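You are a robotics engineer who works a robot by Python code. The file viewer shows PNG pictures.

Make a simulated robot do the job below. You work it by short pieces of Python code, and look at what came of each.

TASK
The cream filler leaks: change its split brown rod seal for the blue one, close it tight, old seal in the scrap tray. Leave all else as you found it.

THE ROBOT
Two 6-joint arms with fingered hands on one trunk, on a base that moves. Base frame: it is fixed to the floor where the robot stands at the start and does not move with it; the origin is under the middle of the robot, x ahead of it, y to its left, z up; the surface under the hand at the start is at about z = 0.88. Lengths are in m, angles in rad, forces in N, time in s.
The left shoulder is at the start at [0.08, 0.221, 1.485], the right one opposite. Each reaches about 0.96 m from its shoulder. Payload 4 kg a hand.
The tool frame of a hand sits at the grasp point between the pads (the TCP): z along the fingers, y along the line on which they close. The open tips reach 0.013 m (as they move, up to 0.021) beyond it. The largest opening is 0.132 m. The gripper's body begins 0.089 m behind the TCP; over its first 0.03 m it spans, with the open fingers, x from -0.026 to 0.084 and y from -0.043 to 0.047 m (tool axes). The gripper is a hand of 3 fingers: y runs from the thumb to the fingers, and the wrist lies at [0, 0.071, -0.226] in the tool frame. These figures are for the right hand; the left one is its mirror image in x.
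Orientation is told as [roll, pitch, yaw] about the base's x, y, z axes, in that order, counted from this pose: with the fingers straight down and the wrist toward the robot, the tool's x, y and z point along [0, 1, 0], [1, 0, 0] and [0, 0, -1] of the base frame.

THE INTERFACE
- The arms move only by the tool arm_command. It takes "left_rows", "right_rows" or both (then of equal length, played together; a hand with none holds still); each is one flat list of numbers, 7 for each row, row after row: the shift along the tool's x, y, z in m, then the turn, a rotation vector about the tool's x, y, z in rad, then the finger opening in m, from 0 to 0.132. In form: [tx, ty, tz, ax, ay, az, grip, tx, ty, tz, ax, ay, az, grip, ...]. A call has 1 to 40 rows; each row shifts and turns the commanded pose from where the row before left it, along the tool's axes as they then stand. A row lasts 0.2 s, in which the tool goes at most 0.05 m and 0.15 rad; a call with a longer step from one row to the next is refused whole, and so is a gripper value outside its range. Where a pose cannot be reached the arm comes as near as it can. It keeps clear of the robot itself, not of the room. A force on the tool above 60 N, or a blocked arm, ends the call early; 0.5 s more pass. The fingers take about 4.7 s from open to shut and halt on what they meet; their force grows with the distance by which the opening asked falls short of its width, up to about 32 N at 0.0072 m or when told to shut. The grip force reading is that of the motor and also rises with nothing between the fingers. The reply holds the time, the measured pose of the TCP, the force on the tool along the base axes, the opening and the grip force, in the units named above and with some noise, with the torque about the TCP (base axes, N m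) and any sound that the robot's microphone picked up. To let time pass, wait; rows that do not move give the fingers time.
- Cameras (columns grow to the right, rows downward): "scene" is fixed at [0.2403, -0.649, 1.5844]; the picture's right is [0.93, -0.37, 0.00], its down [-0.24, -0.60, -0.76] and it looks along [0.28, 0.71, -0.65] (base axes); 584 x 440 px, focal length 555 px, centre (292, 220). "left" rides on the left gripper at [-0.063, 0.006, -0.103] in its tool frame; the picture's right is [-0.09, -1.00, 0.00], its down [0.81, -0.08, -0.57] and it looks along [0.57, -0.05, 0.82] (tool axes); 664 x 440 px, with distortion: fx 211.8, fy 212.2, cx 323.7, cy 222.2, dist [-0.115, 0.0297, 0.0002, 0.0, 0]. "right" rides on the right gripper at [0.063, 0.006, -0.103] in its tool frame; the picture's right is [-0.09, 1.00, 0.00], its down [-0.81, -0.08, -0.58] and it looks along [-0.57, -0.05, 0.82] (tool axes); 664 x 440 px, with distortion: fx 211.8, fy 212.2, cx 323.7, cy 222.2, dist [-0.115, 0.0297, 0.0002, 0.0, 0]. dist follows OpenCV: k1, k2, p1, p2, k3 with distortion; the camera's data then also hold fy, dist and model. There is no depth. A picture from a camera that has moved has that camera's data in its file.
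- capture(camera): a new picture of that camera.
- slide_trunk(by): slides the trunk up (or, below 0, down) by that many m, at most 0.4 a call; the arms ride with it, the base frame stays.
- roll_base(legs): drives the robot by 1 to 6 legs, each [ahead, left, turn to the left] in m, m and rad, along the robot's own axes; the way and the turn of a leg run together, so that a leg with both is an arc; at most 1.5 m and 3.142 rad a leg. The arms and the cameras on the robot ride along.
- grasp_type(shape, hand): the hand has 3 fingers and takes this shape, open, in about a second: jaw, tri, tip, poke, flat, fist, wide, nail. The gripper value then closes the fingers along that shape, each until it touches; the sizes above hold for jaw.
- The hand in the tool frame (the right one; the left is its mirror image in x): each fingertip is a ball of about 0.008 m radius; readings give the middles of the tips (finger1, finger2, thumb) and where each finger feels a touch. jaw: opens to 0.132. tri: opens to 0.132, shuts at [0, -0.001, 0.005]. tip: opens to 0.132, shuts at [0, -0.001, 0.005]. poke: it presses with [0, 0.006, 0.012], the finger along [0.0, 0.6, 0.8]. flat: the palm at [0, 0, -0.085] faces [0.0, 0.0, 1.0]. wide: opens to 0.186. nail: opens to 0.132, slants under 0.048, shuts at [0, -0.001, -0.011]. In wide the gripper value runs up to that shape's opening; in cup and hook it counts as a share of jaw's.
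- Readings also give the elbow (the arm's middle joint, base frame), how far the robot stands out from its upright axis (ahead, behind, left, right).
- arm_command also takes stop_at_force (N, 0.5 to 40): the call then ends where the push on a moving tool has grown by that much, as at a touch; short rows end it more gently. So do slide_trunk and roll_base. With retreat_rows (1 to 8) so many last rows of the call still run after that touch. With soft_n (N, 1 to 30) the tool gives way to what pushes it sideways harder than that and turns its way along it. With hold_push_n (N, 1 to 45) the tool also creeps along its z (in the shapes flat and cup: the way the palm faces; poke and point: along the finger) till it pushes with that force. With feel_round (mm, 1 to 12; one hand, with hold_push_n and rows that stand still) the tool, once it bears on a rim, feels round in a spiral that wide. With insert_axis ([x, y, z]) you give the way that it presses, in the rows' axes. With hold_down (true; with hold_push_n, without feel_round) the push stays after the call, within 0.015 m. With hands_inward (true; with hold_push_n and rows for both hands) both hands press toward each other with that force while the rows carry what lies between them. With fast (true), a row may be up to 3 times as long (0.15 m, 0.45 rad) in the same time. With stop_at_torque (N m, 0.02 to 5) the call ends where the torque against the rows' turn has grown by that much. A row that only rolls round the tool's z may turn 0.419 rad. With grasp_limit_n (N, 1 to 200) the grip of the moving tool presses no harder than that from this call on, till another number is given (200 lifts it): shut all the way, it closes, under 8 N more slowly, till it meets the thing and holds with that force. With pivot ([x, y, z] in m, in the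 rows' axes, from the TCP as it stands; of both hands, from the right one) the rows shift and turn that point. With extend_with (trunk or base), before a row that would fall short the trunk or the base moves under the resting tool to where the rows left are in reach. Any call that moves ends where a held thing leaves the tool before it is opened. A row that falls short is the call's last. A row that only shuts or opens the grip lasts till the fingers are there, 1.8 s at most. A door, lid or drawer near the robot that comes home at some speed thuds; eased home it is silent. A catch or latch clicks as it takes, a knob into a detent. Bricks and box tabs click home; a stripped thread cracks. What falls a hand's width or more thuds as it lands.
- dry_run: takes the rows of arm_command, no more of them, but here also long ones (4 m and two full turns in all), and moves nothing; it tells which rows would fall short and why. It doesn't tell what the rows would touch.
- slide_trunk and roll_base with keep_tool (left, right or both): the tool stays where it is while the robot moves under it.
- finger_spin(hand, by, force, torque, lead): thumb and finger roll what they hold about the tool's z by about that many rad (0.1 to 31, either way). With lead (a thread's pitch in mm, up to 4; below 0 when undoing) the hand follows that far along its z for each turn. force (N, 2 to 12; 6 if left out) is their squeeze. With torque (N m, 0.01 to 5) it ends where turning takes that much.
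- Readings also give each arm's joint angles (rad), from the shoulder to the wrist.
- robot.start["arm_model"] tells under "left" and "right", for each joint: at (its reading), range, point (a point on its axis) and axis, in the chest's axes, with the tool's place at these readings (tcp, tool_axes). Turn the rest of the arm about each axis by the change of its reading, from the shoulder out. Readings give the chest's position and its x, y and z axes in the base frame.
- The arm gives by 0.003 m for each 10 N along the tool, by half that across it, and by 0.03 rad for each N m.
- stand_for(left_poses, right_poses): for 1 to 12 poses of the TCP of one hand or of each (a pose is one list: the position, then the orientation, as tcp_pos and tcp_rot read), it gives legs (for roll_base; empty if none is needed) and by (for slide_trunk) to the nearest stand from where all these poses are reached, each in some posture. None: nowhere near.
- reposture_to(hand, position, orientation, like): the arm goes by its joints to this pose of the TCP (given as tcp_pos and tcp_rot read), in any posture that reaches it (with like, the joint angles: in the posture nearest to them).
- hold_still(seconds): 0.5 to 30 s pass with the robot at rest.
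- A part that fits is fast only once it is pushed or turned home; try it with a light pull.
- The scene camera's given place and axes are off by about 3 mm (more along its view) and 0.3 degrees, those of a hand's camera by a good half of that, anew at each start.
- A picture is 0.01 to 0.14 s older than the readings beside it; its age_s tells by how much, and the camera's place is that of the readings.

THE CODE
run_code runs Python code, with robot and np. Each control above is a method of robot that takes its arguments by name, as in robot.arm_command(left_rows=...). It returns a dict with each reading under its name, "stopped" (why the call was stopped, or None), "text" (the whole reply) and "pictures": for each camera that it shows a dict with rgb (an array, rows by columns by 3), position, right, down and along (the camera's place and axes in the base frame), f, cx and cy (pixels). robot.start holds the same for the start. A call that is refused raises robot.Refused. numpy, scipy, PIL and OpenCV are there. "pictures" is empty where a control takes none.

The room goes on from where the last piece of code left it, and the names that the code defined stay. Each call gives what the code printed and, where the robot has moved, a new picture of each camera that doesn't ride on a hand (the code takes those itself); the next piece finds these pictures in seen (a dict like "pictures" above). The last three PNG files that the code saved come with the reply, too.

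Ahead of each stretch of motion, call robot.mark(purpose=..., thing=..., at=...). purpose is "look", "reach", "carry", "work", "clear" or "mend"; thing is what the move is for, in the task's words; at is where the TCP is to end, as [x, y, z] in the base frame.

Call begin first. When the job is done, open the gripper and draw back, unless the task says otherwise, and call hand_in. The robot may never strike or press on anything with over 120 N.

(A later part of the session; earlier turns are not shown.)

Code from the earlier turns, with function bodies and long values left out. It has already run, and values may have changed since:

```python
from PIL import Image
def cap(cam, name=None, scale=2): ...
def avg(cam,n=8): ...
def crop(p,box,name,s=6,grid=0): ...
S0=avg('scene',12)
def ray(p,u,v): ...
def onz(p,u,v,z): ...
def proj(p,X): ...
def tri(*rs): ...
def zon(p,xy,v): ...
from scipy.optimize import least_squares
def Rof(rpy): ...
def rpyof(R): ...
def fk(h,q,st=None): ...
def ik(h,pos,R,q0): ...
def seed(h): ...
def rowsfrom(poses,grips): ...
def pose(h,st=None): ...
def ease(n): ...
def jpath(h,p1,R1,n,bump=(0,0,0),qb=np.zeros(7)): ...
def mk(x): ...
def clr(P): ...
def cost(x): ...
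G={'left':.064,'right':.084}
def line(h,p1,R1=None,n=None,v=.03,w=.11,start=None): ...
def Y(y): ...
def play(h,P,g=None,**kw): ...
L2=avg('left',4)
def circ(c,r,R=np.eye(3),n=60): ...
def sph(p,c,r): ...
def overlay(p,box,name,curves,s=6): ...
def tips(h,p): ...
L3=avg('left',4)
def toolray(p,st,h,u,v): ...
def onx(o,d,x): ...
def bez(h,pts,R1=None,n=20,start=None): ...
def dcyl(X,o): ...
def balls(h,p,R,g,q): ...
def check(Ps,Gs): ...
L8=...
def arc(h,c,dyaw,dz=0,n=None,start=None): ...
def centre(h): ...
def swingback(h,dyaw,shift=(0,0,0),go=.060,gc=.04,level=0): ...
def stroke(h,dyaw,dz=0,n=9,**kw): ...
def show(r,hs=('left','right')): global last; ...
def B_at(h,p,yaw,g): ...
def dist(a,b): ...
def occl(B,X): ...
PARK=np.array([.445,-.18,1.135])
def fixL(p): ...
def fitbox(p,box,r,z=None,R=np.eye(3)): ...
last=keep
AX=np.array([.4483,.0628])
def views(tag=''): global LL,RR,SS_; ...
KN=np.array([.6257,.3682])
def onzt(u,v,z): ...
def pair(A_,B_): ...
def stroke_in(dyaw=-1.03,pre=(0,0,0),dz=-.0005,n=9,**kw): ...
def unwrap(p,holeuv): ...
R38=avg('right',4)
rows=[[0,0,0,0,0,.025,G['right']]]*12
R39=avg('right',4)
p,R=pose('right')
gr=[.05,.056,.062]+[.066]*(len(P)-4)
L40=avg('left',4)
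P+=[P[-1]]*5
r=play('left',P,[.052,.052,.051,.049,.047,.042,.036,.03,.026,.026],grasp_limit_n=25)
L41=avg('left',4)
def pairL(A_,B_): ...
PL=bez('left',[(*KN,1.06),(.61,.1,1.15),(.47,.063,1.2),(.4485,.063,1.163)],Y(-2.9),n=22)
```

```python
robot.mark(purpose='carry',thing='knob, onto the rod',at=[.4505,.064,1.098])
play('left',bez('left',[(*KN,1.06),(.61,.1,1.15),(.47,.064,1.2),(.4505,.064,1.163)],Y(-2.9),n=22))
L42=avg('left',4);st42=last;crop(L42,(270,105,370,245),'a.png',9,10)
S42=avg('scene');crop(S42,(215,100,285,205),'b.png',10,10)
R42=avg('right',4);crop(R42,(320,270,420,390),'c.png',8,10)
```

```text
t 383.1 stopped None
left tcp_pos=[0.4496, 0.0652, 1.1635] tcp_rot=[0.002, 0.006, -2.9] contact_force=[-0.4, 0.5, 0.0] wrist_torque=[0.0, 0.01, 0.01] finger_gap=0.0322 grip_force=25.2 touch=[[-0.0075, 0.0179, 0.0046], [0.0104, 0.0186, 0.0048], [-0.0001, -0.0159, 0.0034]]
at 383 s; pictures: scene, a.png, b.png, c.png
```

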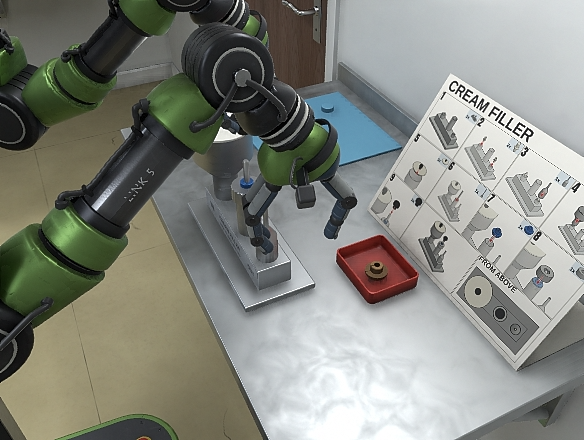

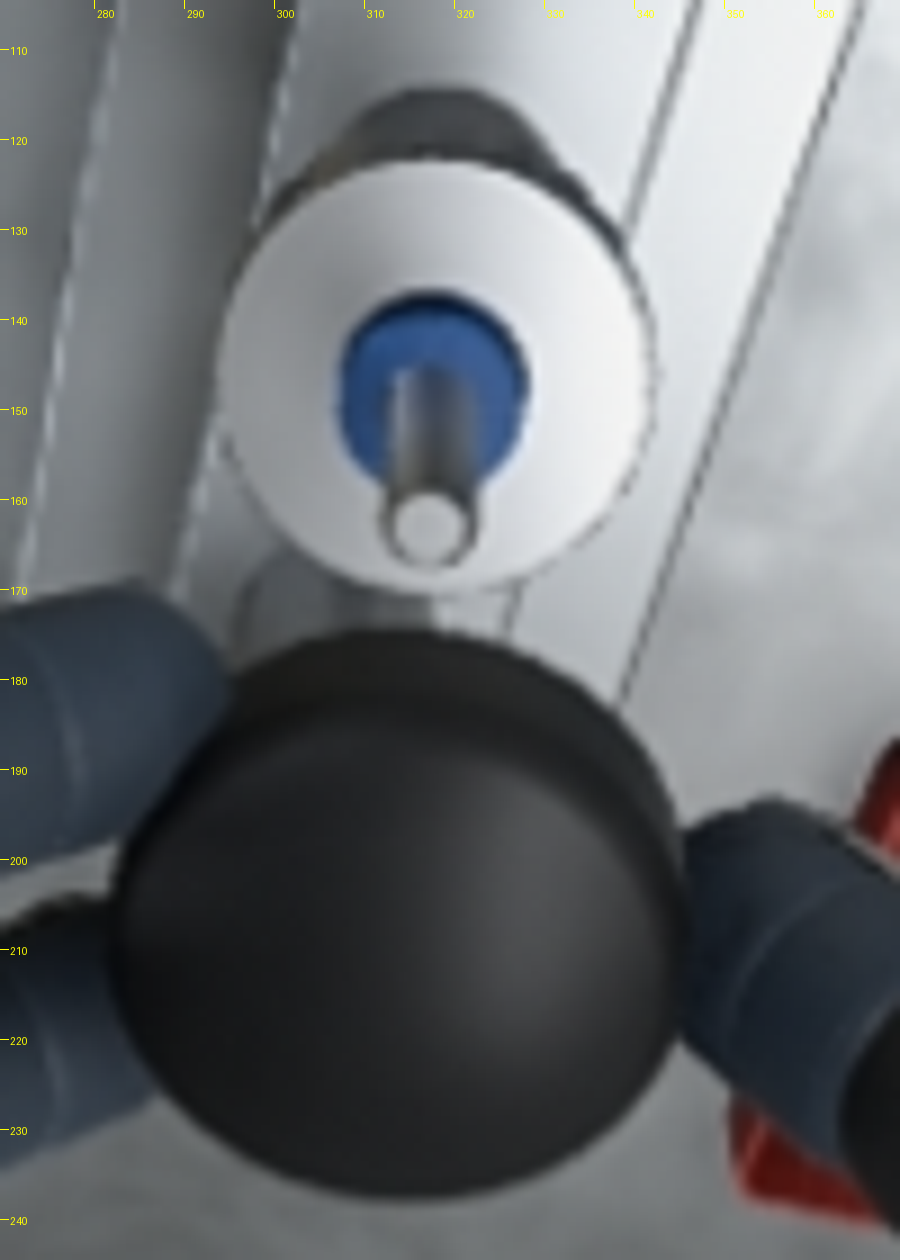

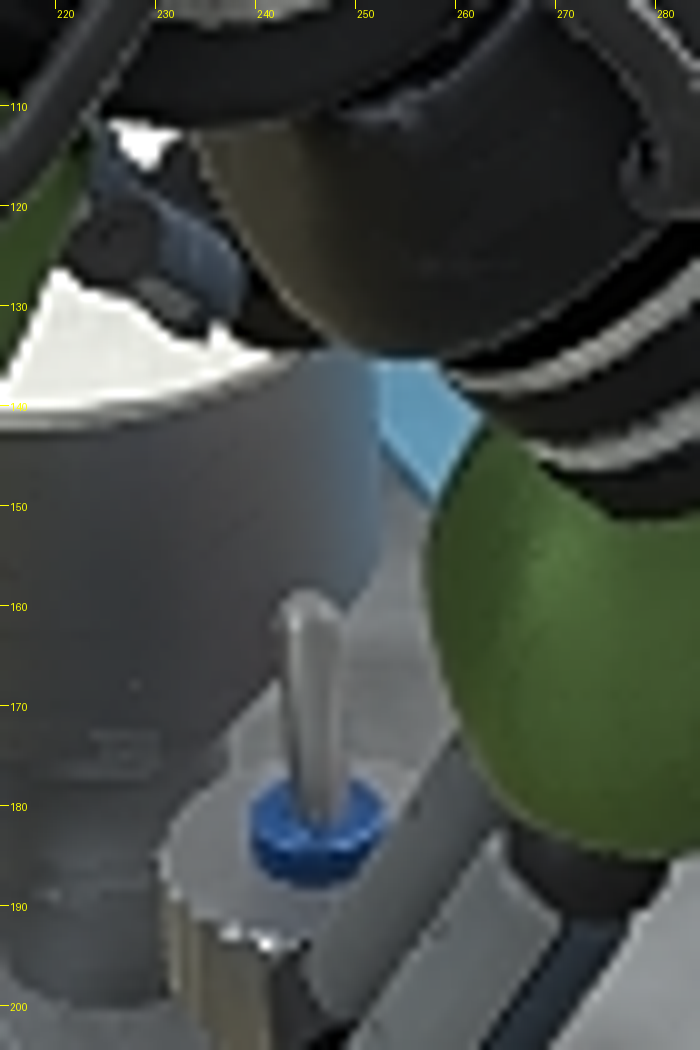

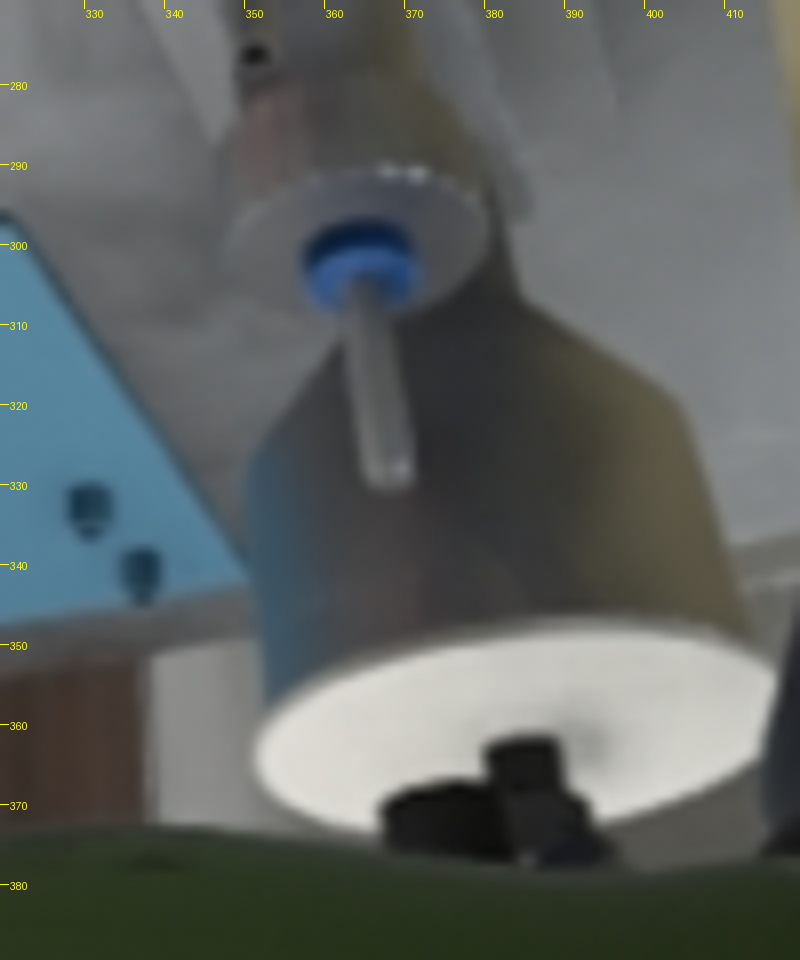

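```python
def kbox(p,xy,zb,zt,r):
    C=proj(p,np.r_[circ([*xy,zb],r,n=200),circ([*xy,zt],r,n=200)]);return np.r_[C.min(0),C.max(0)]
p2=fixL(L2);a2=onz(p2,322.3,174.6,1.0445)[:2]
s=least_squares(lambda x:kbox(p2,a2,*x)-[290,175.6,354.3,238.3],[1.09,1.1,.019]);print(a2,s.x,s.fun);zb,zt,kr=s.x
def knobxy(p,box,ztcp):
    dz=ztcp-1.0988+.0013
    s=least_squares(lambda x:kbox(fixL(p),x,zb+dz,zt+dz,kr)-box,AX);return s.x,s.fun
kx=knobxy(L42,[281.6,174.4,346,238],1.1635);print('knob',kx)
rod=onz(fixL(L42),317.2,163.2,1.0855);print('rod',rod,'seal',onz(fixL(L42),317.6,149,1.0445),'cap',onz(fixL(L42),317.8,146.3,1.0355))
```

```text
[0.4472 0.065 ] [1.0905 1.1014 0.0182] [-0.5512 -0.     -0.5361 -0.0211]
knob (array([0.4478, 0.0647]), array([-0.7953, -0.1774,  0.7939,  0.4356]))
rod [0.4483 0.0641 1.0855] seal [0.4477 0.0647 1.0445] cap [0.4476 0.065  1.0355]
at 383 s; pictures: none, as the robot has not moved
```

```python
p,R=pose('left')
play('left',line('left',(p[0]+.0004,p[1]-.0004,1.1145),Y(-2.9),n=6))
L43=avg('left',4);st43=last;crop(L43,(270,105,370,245),'a.png',9,10)
S43=avg('scene');crop(S43,(220,130,275,200),'b.png',12,10)
R43=avg('right',4);crop(R43,(335,295,405,370),'c.png',12,10)
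```

```text
t 384.7 stopped None
left tcp_pos=[0.4496, 0.0632, 1.1112] tcp_rot=[0.001, 0.003, -2.899] contact_force=[-0.8, 0.0, -0.1] wrist_torque=[0.0, 0.04, 0.01] finger_gap=0.0322 grip_force=24.9 touch=[[-0.0069, 0.0182, 0.0053], [0.01, 0.0194, 0.0054], [0.0008, -0.0165, 0.0036]]
at 385 s; pictures: scene, a.png, b.png, c.png
```

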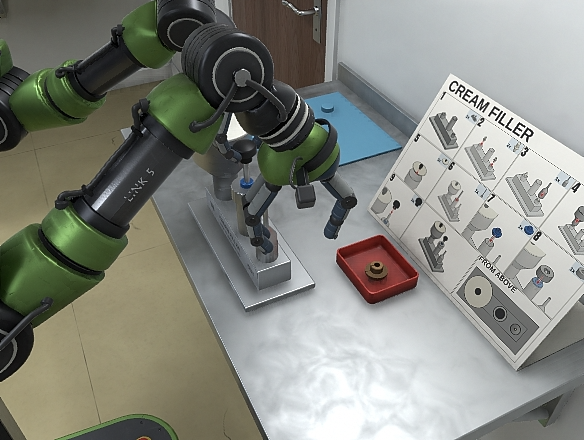

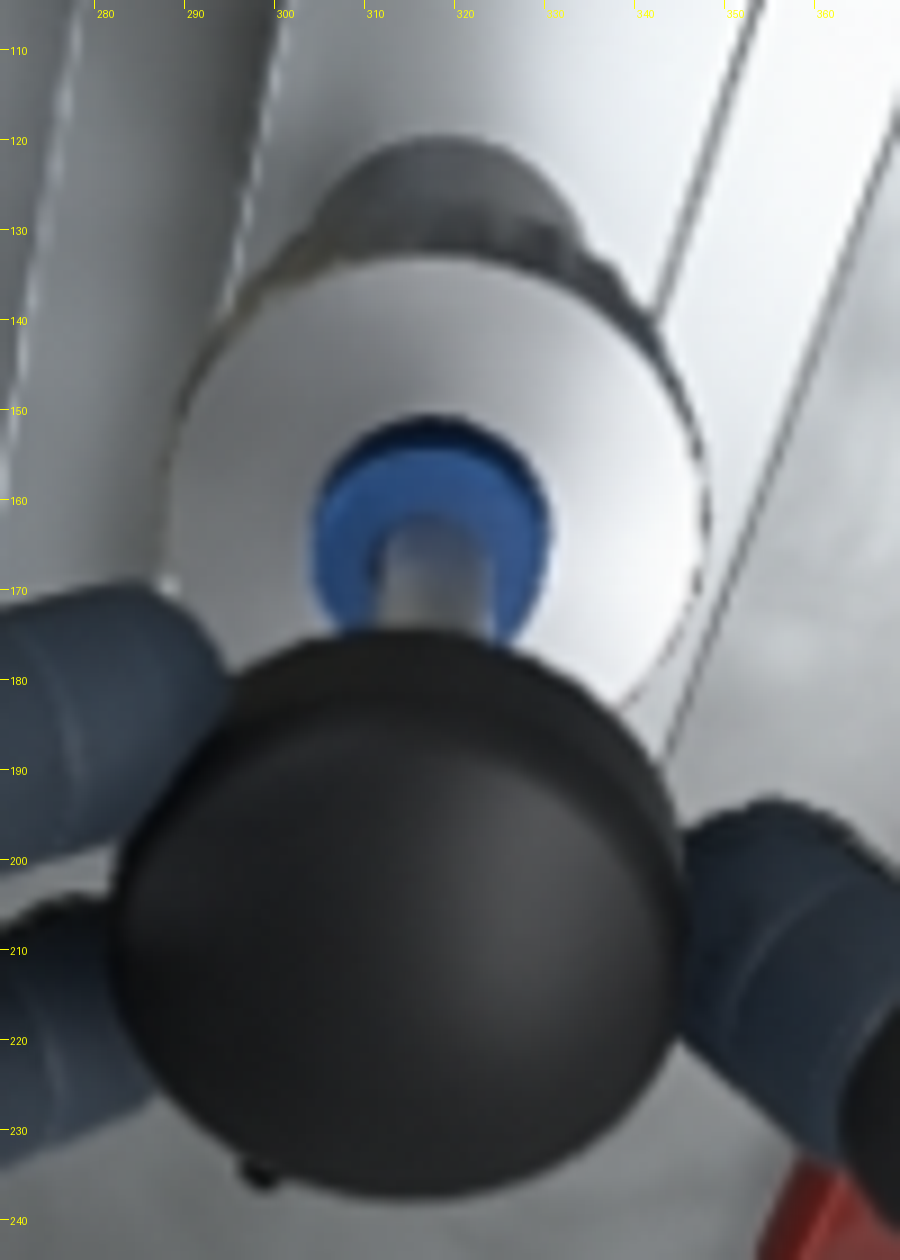

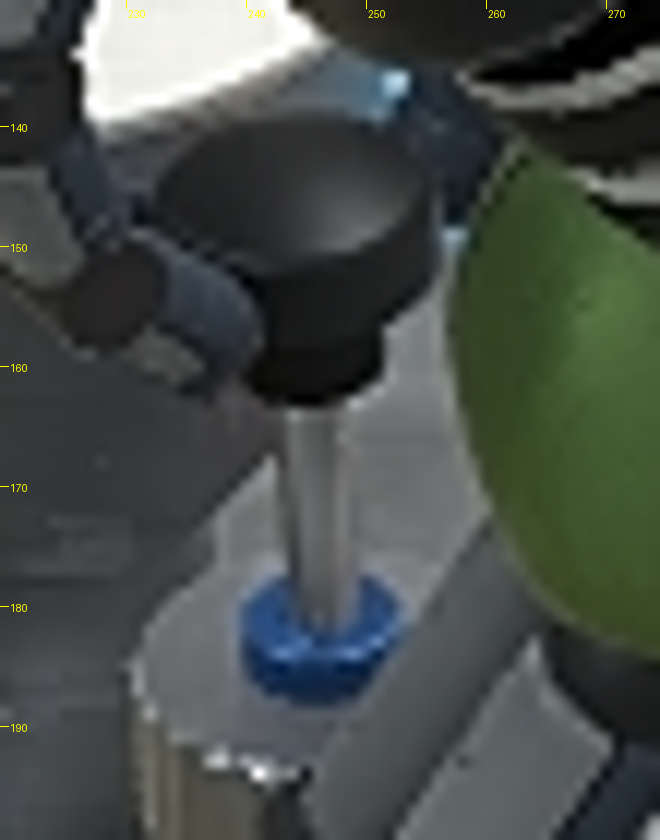

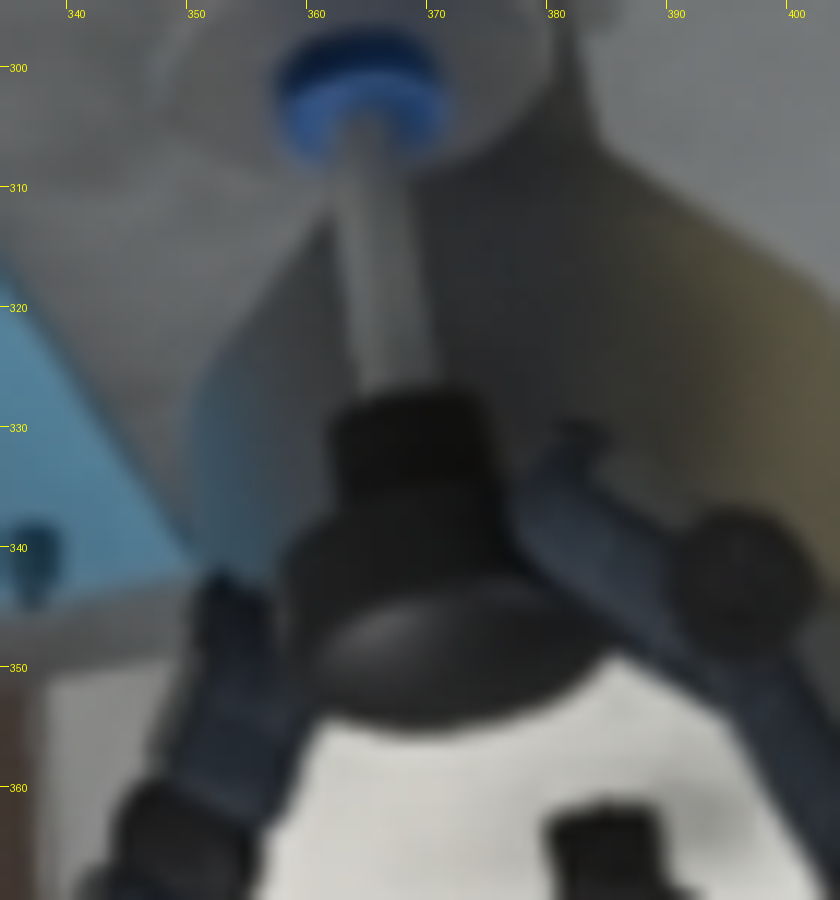

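```python
kx=knobxy(L43,[281.6,174.4,346,238],1.1112)[0];sx=onz(fixL(L43),317.3,166.3,1.0445)[:2];print(kx,sx)
robot.mark(purpose='work',thing='knob, press home',at=[.45,.063,1.097])
p,R=pose('left');d=np.r_[np.clip(sx-kx+[.0003,0],-.001,.001),0]
r=play('left',[(p,R)]+[(p+d-[0,0,z],R) for z in (.0005,.0015,.003,.0045,.006,.008,.01,.012,.014,.016)],stop_at_force=6)
L44=avg('left',4);pairL(L3,L44)
S44=avg('scene');a=np.hstack([S0['rgb'][135:210,225:270],S44['rgb'][135:210,225:270]]);Image.fromarray(a).resize((1080,900),Image.BICUBIC).save('b.png')
```

```text
[0.4465 0.0632] [0.4466 0.0643]
t 387.1 stopped None
left tcp_pos=[0.4503, 0.0641, 1.0993] tcp_rot=[0.001, 0.003, -2.899] contact_force=[-1.7, 0.0, 2.3] wrist_torque=[-0.01, 0.08, 0.0] finger_gap=0.032 grip_force=25.0 touch=[[-0.008, 0.0176, 0.005], [0.0097, 0.0181, 0.0049], [-0.0002, -0.017, 0.0041]]
at 387 s; pictures: scene, a.png, b.png
```

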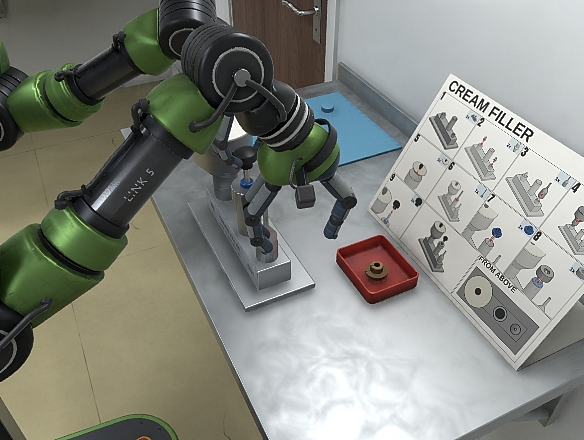

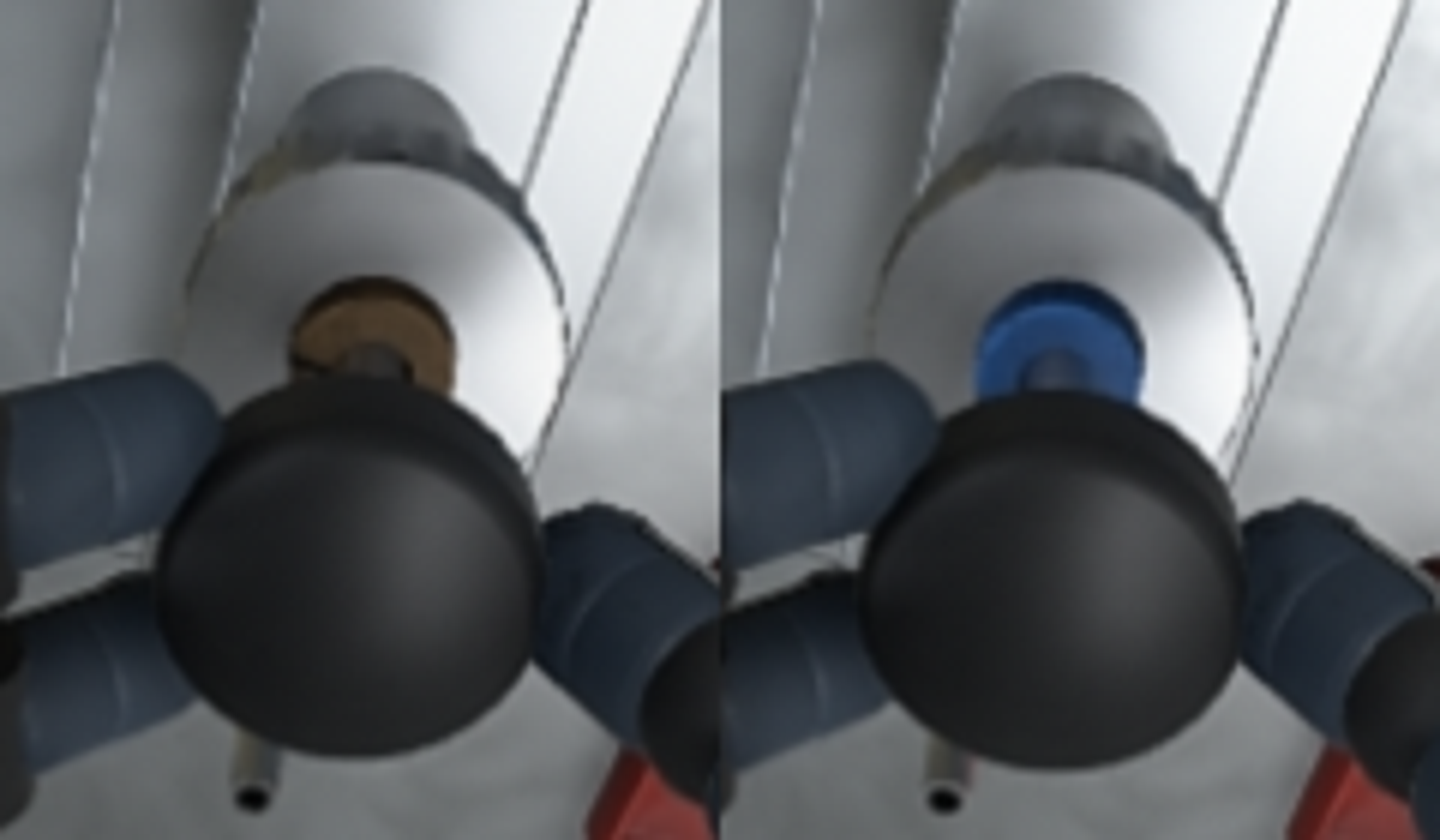

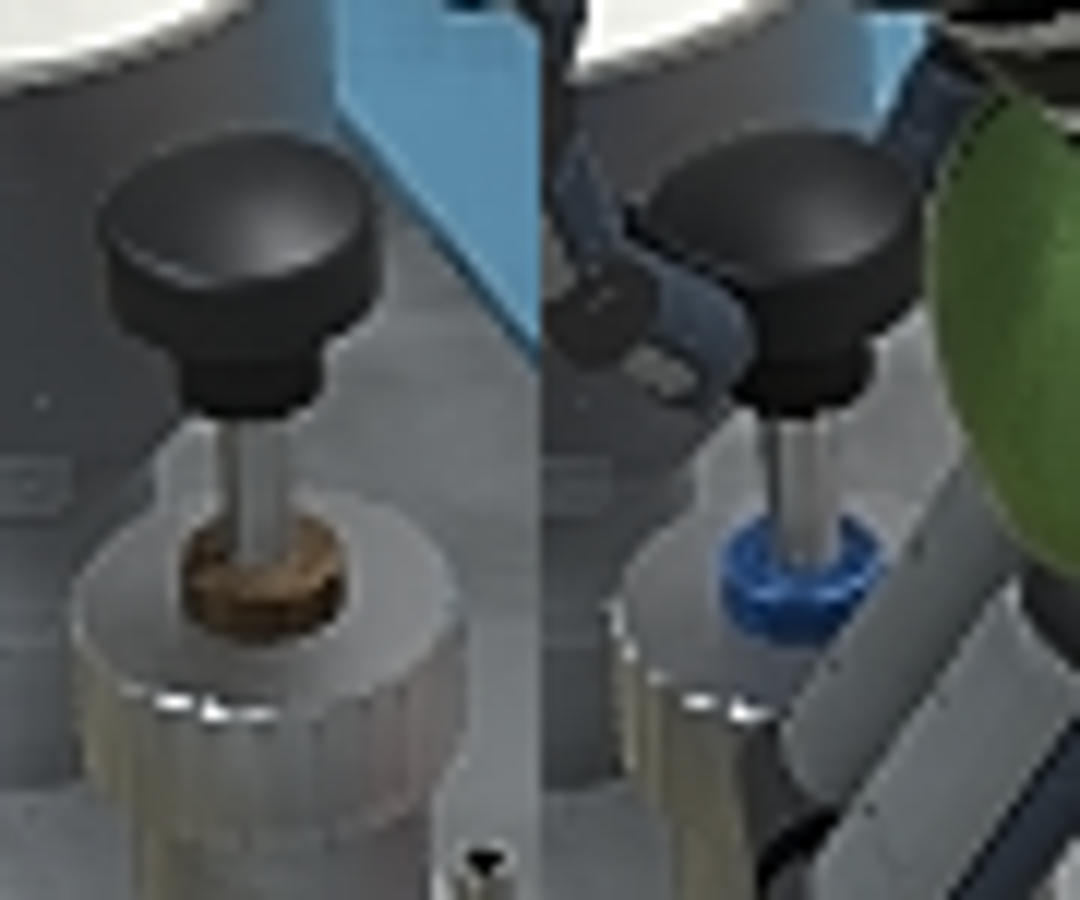

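```python
p,R=pose('left')
r=play('left',[(p,R)]+[(p+[-.0004,0,-z],R) for z in (.001,.002,.003,.004,.005,.006,.006,.006)],stop_at_force=20)
L45=avg('left',4);pairL(L44,L45)
S45=avg('scene');a=np.hstack([S0['rgb'][135:210,225:270],S45['rgb'][135:210,225:270]]);Image.fromarray(a).resize((1080,900),Image.BICUBIC).save('b.png')
```

```text
t 389.1 stopped None
left tcp_pos=[0.4497, 0.0639, 1.0977] tcp_rot=[0.003, 0.004, -2.898] contact_force=[-5.2, -0.1, 15.4] mean force=[-5.09, -0.1, 14.81] wrist_torque=[-0.01, 0.08, 0.01] finger_gap=0.0324 grip_force=25.2 touch=[[-0.0086, 0.0169, 0.0046], [0.0095, 0.018, 0.0045], [0.0009, -0.0162, 0.0038]]
  > heard: snap
at 389 s; pictures: scene, a.png, b.png
```

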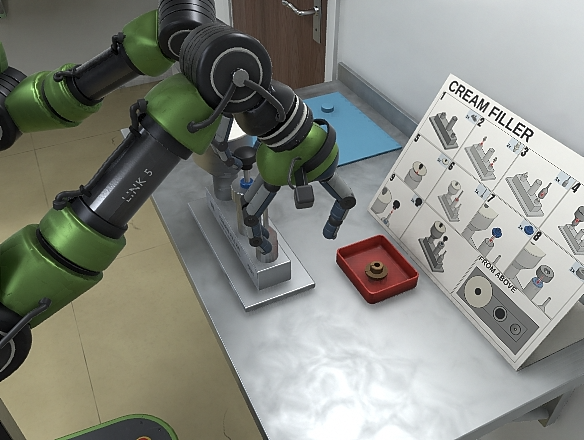

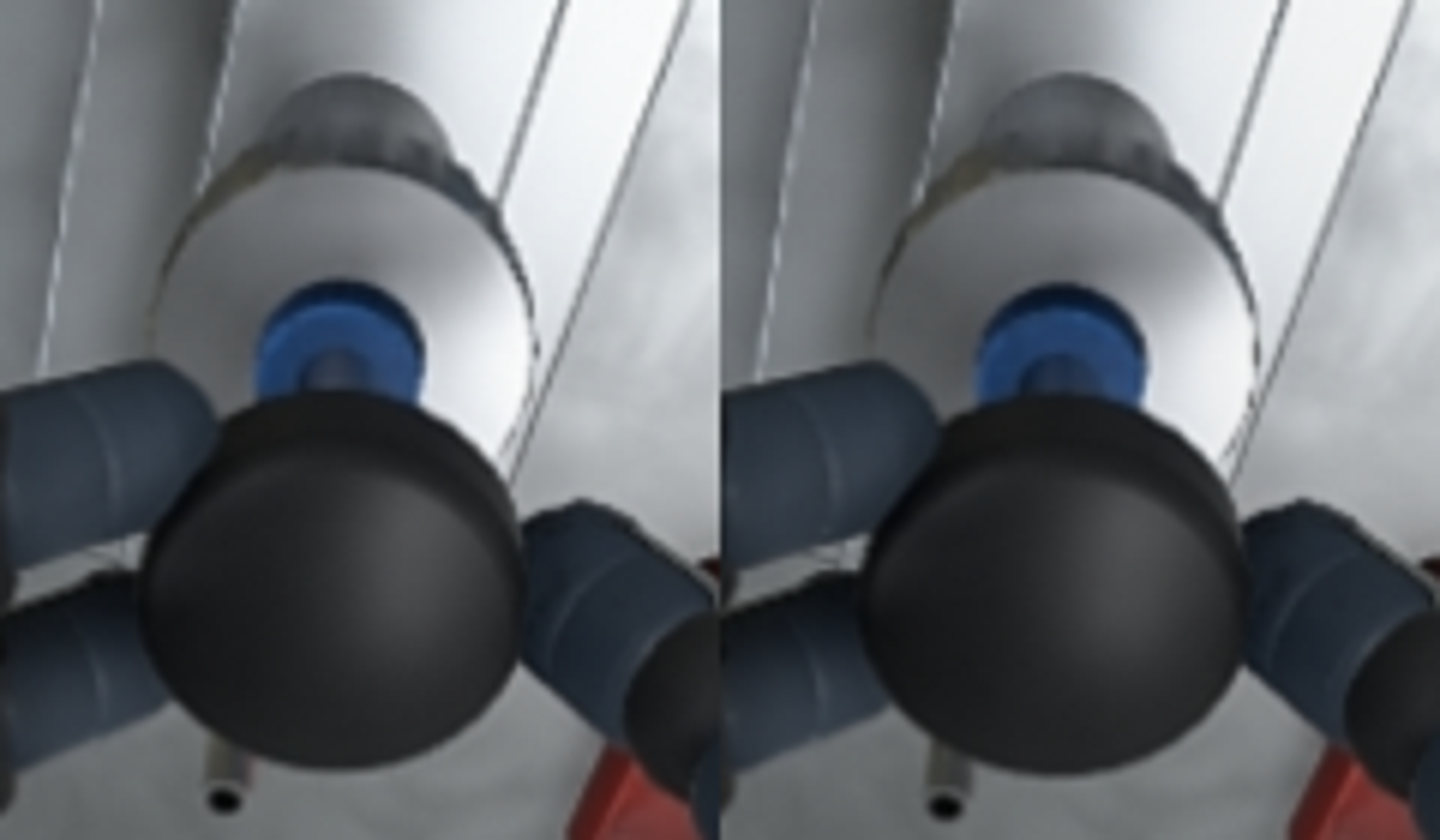

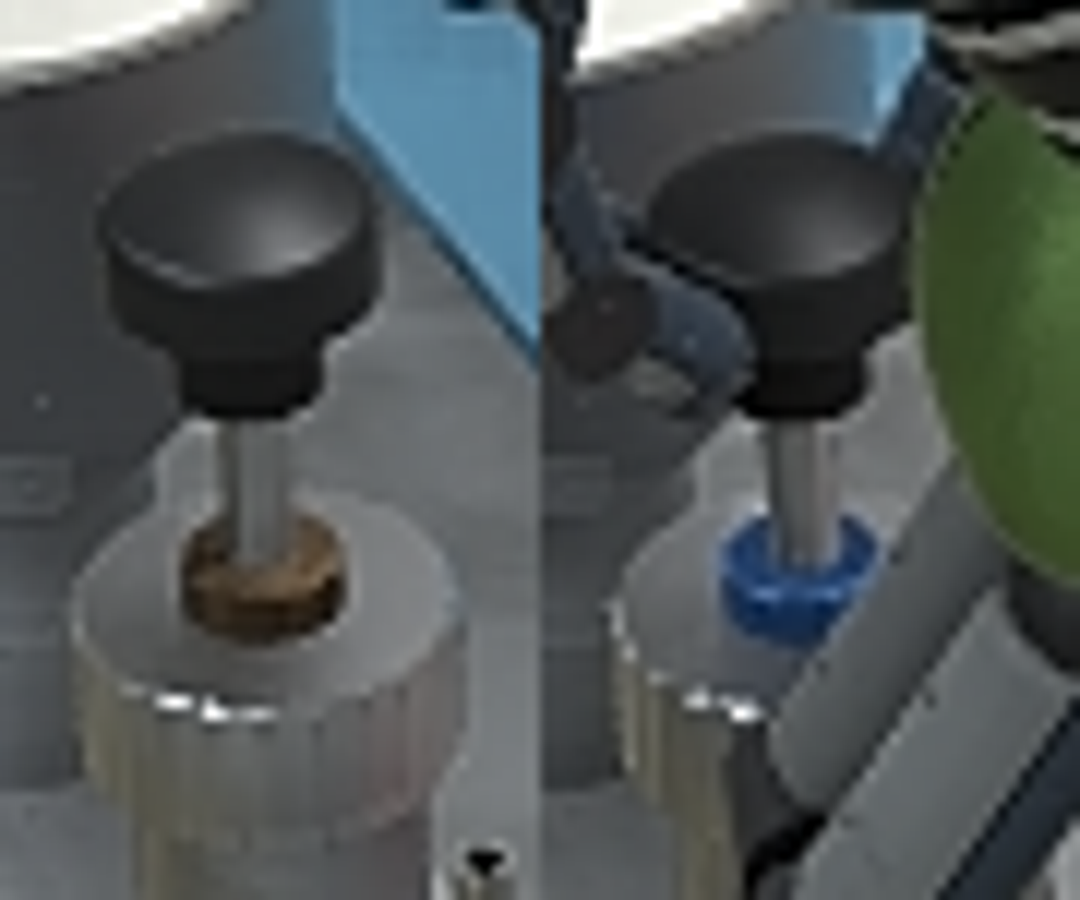

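```python
robot.mark(purpose='work',thing='knob, check with a light pull',at=[.449,.0635,1.105])
p,R=pose('left')
r=play('left',[(p,R)]+[(p+[-.0008,0,z],R) for z in (.003,.007,.011,.014,.014,.014,.014,.014)])
S46=avg('scene');a=np.hstack([S0['rgb'][135:210,225:270],S46['rgb'][135:210,225:270]]);Image.fromarray(a).resize((1080,900),Image.BICUBIC).save('b.png')
```

```text
t 390.8 stopped None
left tcp_pos=[0.4488, 0.0643, 1.1059] tcp_rot=[0.0, 0.003, -2.9] contact_force=[0.9, -0.7, -1.3] mean force=[-0.34, -0.03, -1.31] wrist_torque=[-0.01, 0.0, -0.01] finger_gap=0.0315 grip_force=24.9 touch=[[-0.0084, 0.0174, 0.0055], [0.01, 0.0182, 0.0057], [0.0005, -0.0169, 0.0042]]
at 391 s; pictures: scene, b.png
```

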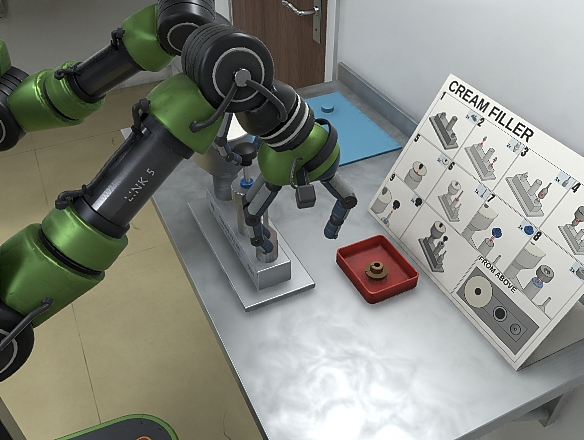

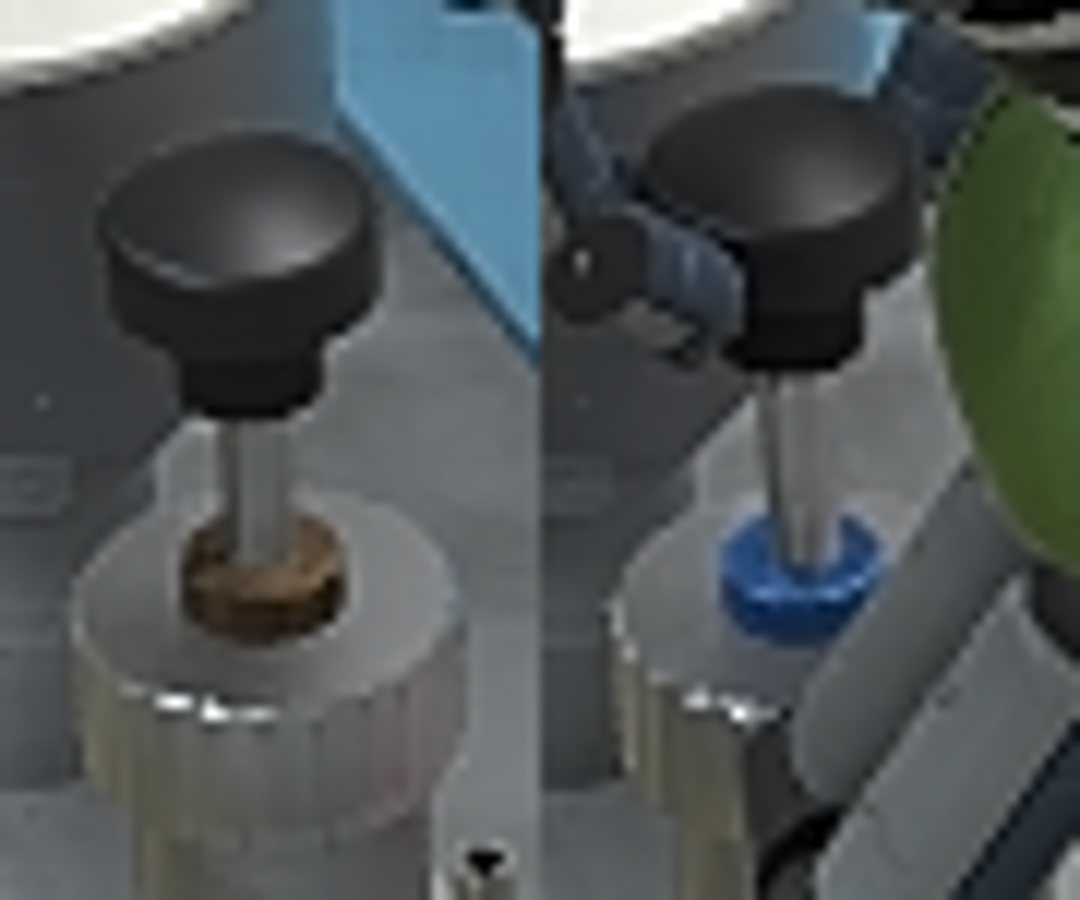

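```python
robot.mark(purpose='work',thing='knob, piston back down',at=[.449,.064,1.098])
p,R=pose('left')
r=play('left',[(p-[0,0,z],R) for z in (0,.003,.006,.008,.0095,.011)],stop_at_force=5)
p,R=pose('left');END=np.array([.52,.16,1.22])
P=[(p,R)]*4+bez('left',[(p[0],p[1],1.2),END],Y(-2.8),n=9)[1:]
gl=np.minimum(.038+.0055*np.arange(len(P)-1),.09)
check(dict(left=[P[0]]+P[4:]),dict(left=gl[3:]))
robot.mark(purpose='clear',thing='knob of the cream filler',at=list(END))
play('left',P,gl)
L47=avg('left',4);crop(L47,(0,0,664,440),'a.png',2)
S47=avg('scene');a=np.hstack([S0['rgb'][110:320,175:425],S47['rgb'][110:320,175:425]]);Image.fromarray(a).resize((1500,630),Image.BICUBIC).save('b.png')
R47=avg('right',4);crop(R47,(180,150,460,390),'c.png',4)
```

```text
t 392.6 stopped stopped in row 5 (left hand): the force on the tool changed by as much as was asked; the commanded pose now lies on the row's line, as far along as the tool got
left tcp_pos=[0.4492, 0.0639, 1.0988] tcp_rot=[0.0, 0.001, -2.9] contact_force=[-0.6, 0.0, 1.5] wrist_torque=[0.0, 0.04, 0.01] finger_gap=0.0315 grip_force=24.6 touch=[[-0.008, 0.0171, 0.0052], [0.0097, 0.0181, 0.0056], [0.0009, -0.0169, 0.0043]]
left ik 0.0 {'hopper': 0.048, 'hknob': 0.076, 'rod': 0.026, 'cap': 0.058, 'nozzle': 0.073} card 0.292
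between arms 0.097
every row is in reach
left 
t 396.3 stopped None
left tcp_pos=[0.5196, 0.1602, 1.2195] tcp_rot=[-0.004, 0.0, -2.806] contact_force=[0.1, 0.3, 0.3] wrist_torque=[-0.01, 0.04, -0.01] finger_gap=0.0889 grip_force=0.0
at 396 s; pictures: scene, a.png, b.png, c.png
```

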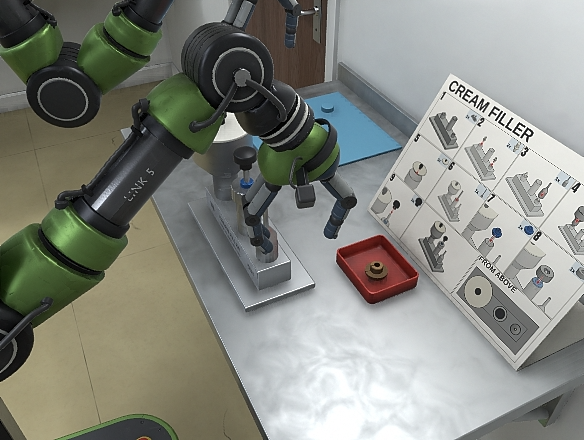

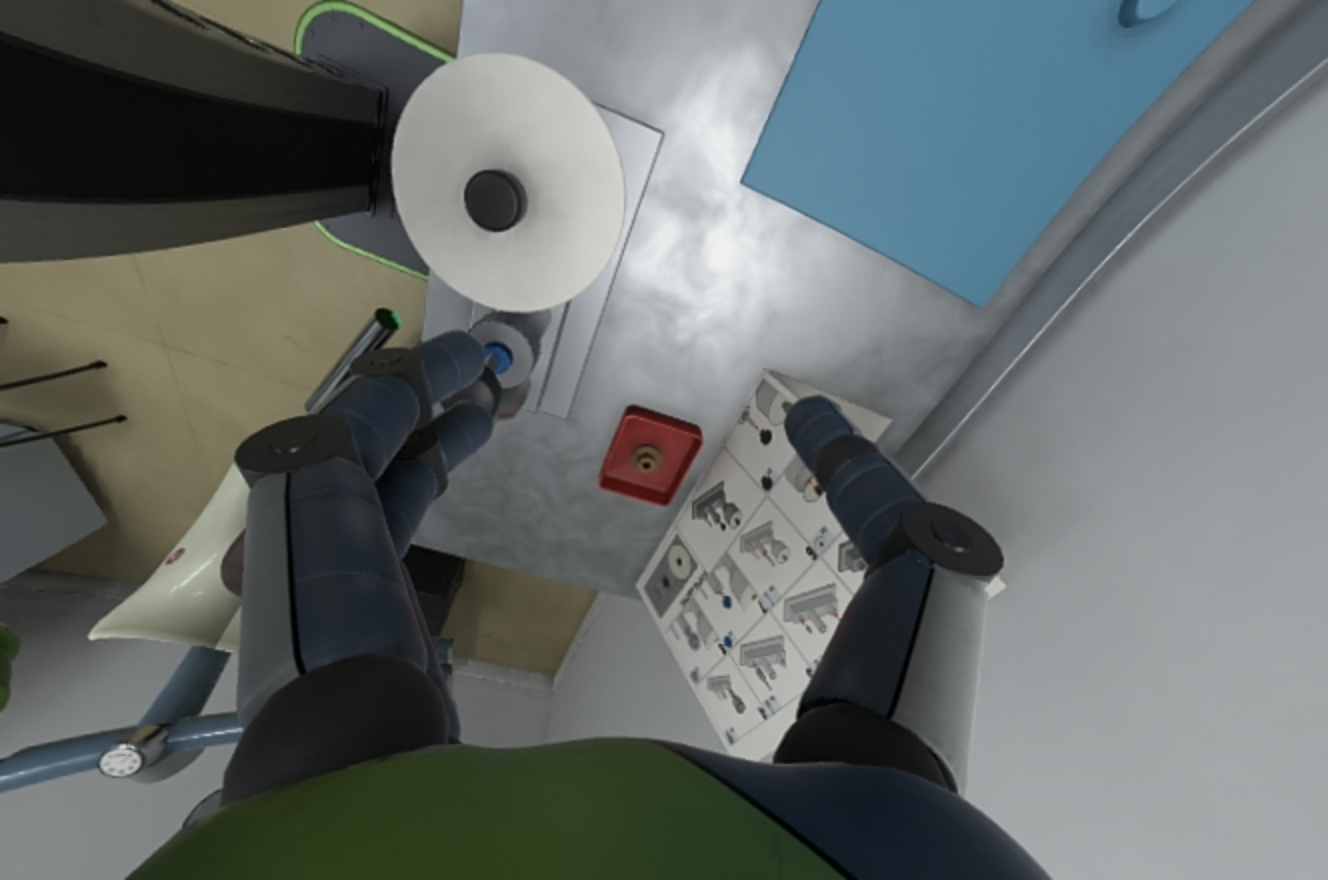

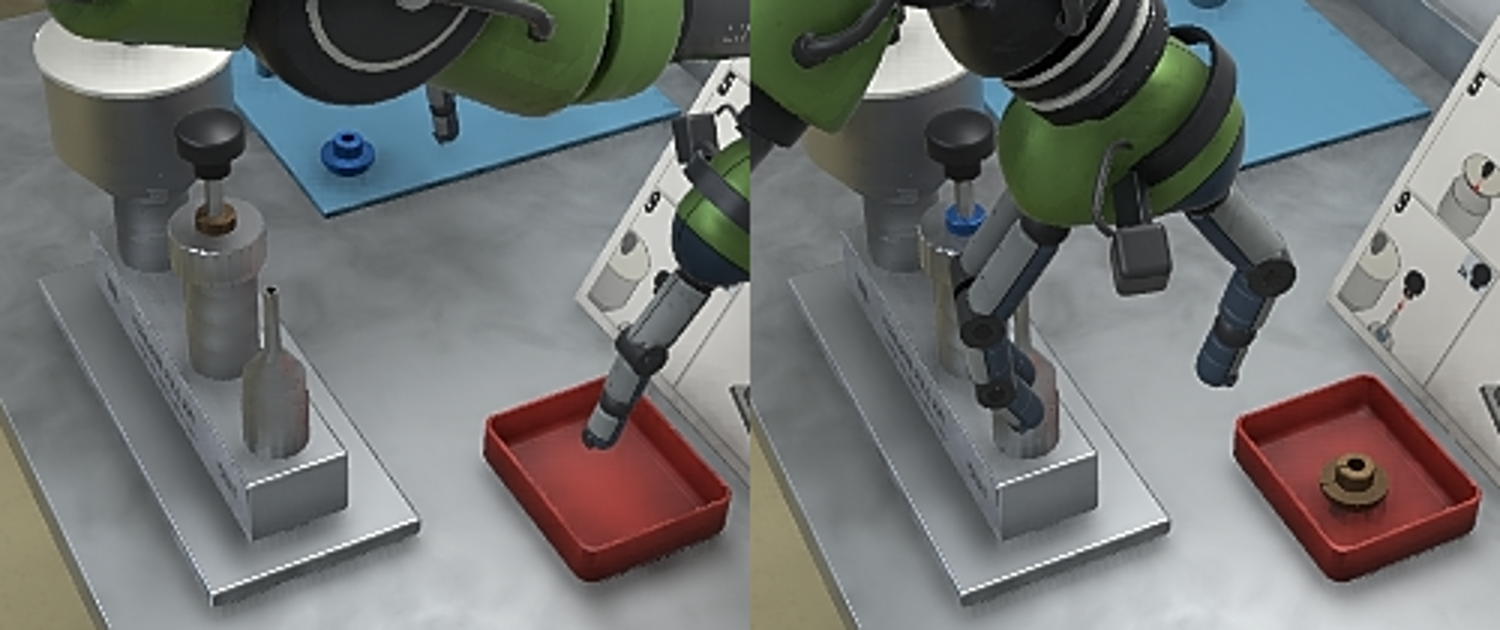

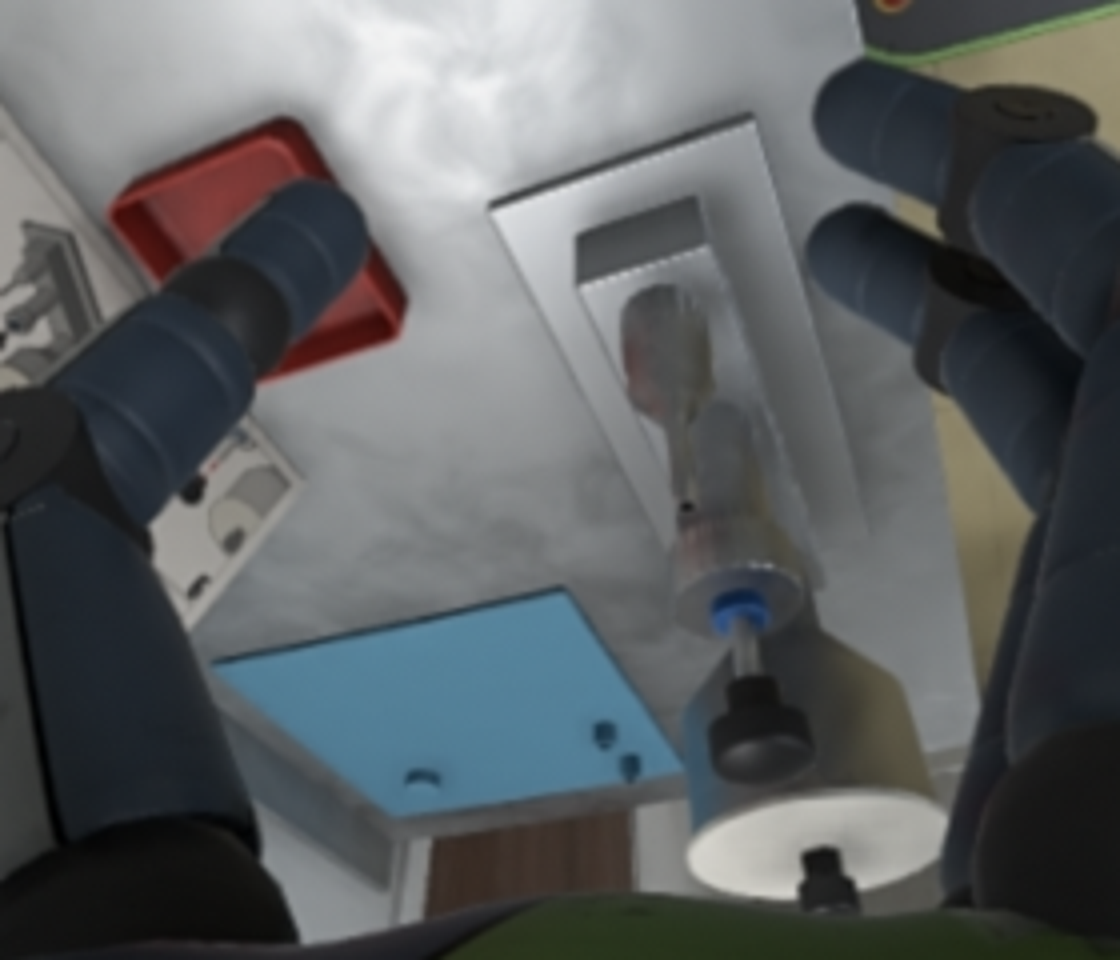

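Request:
hand_in()

```text
Handed in.
```

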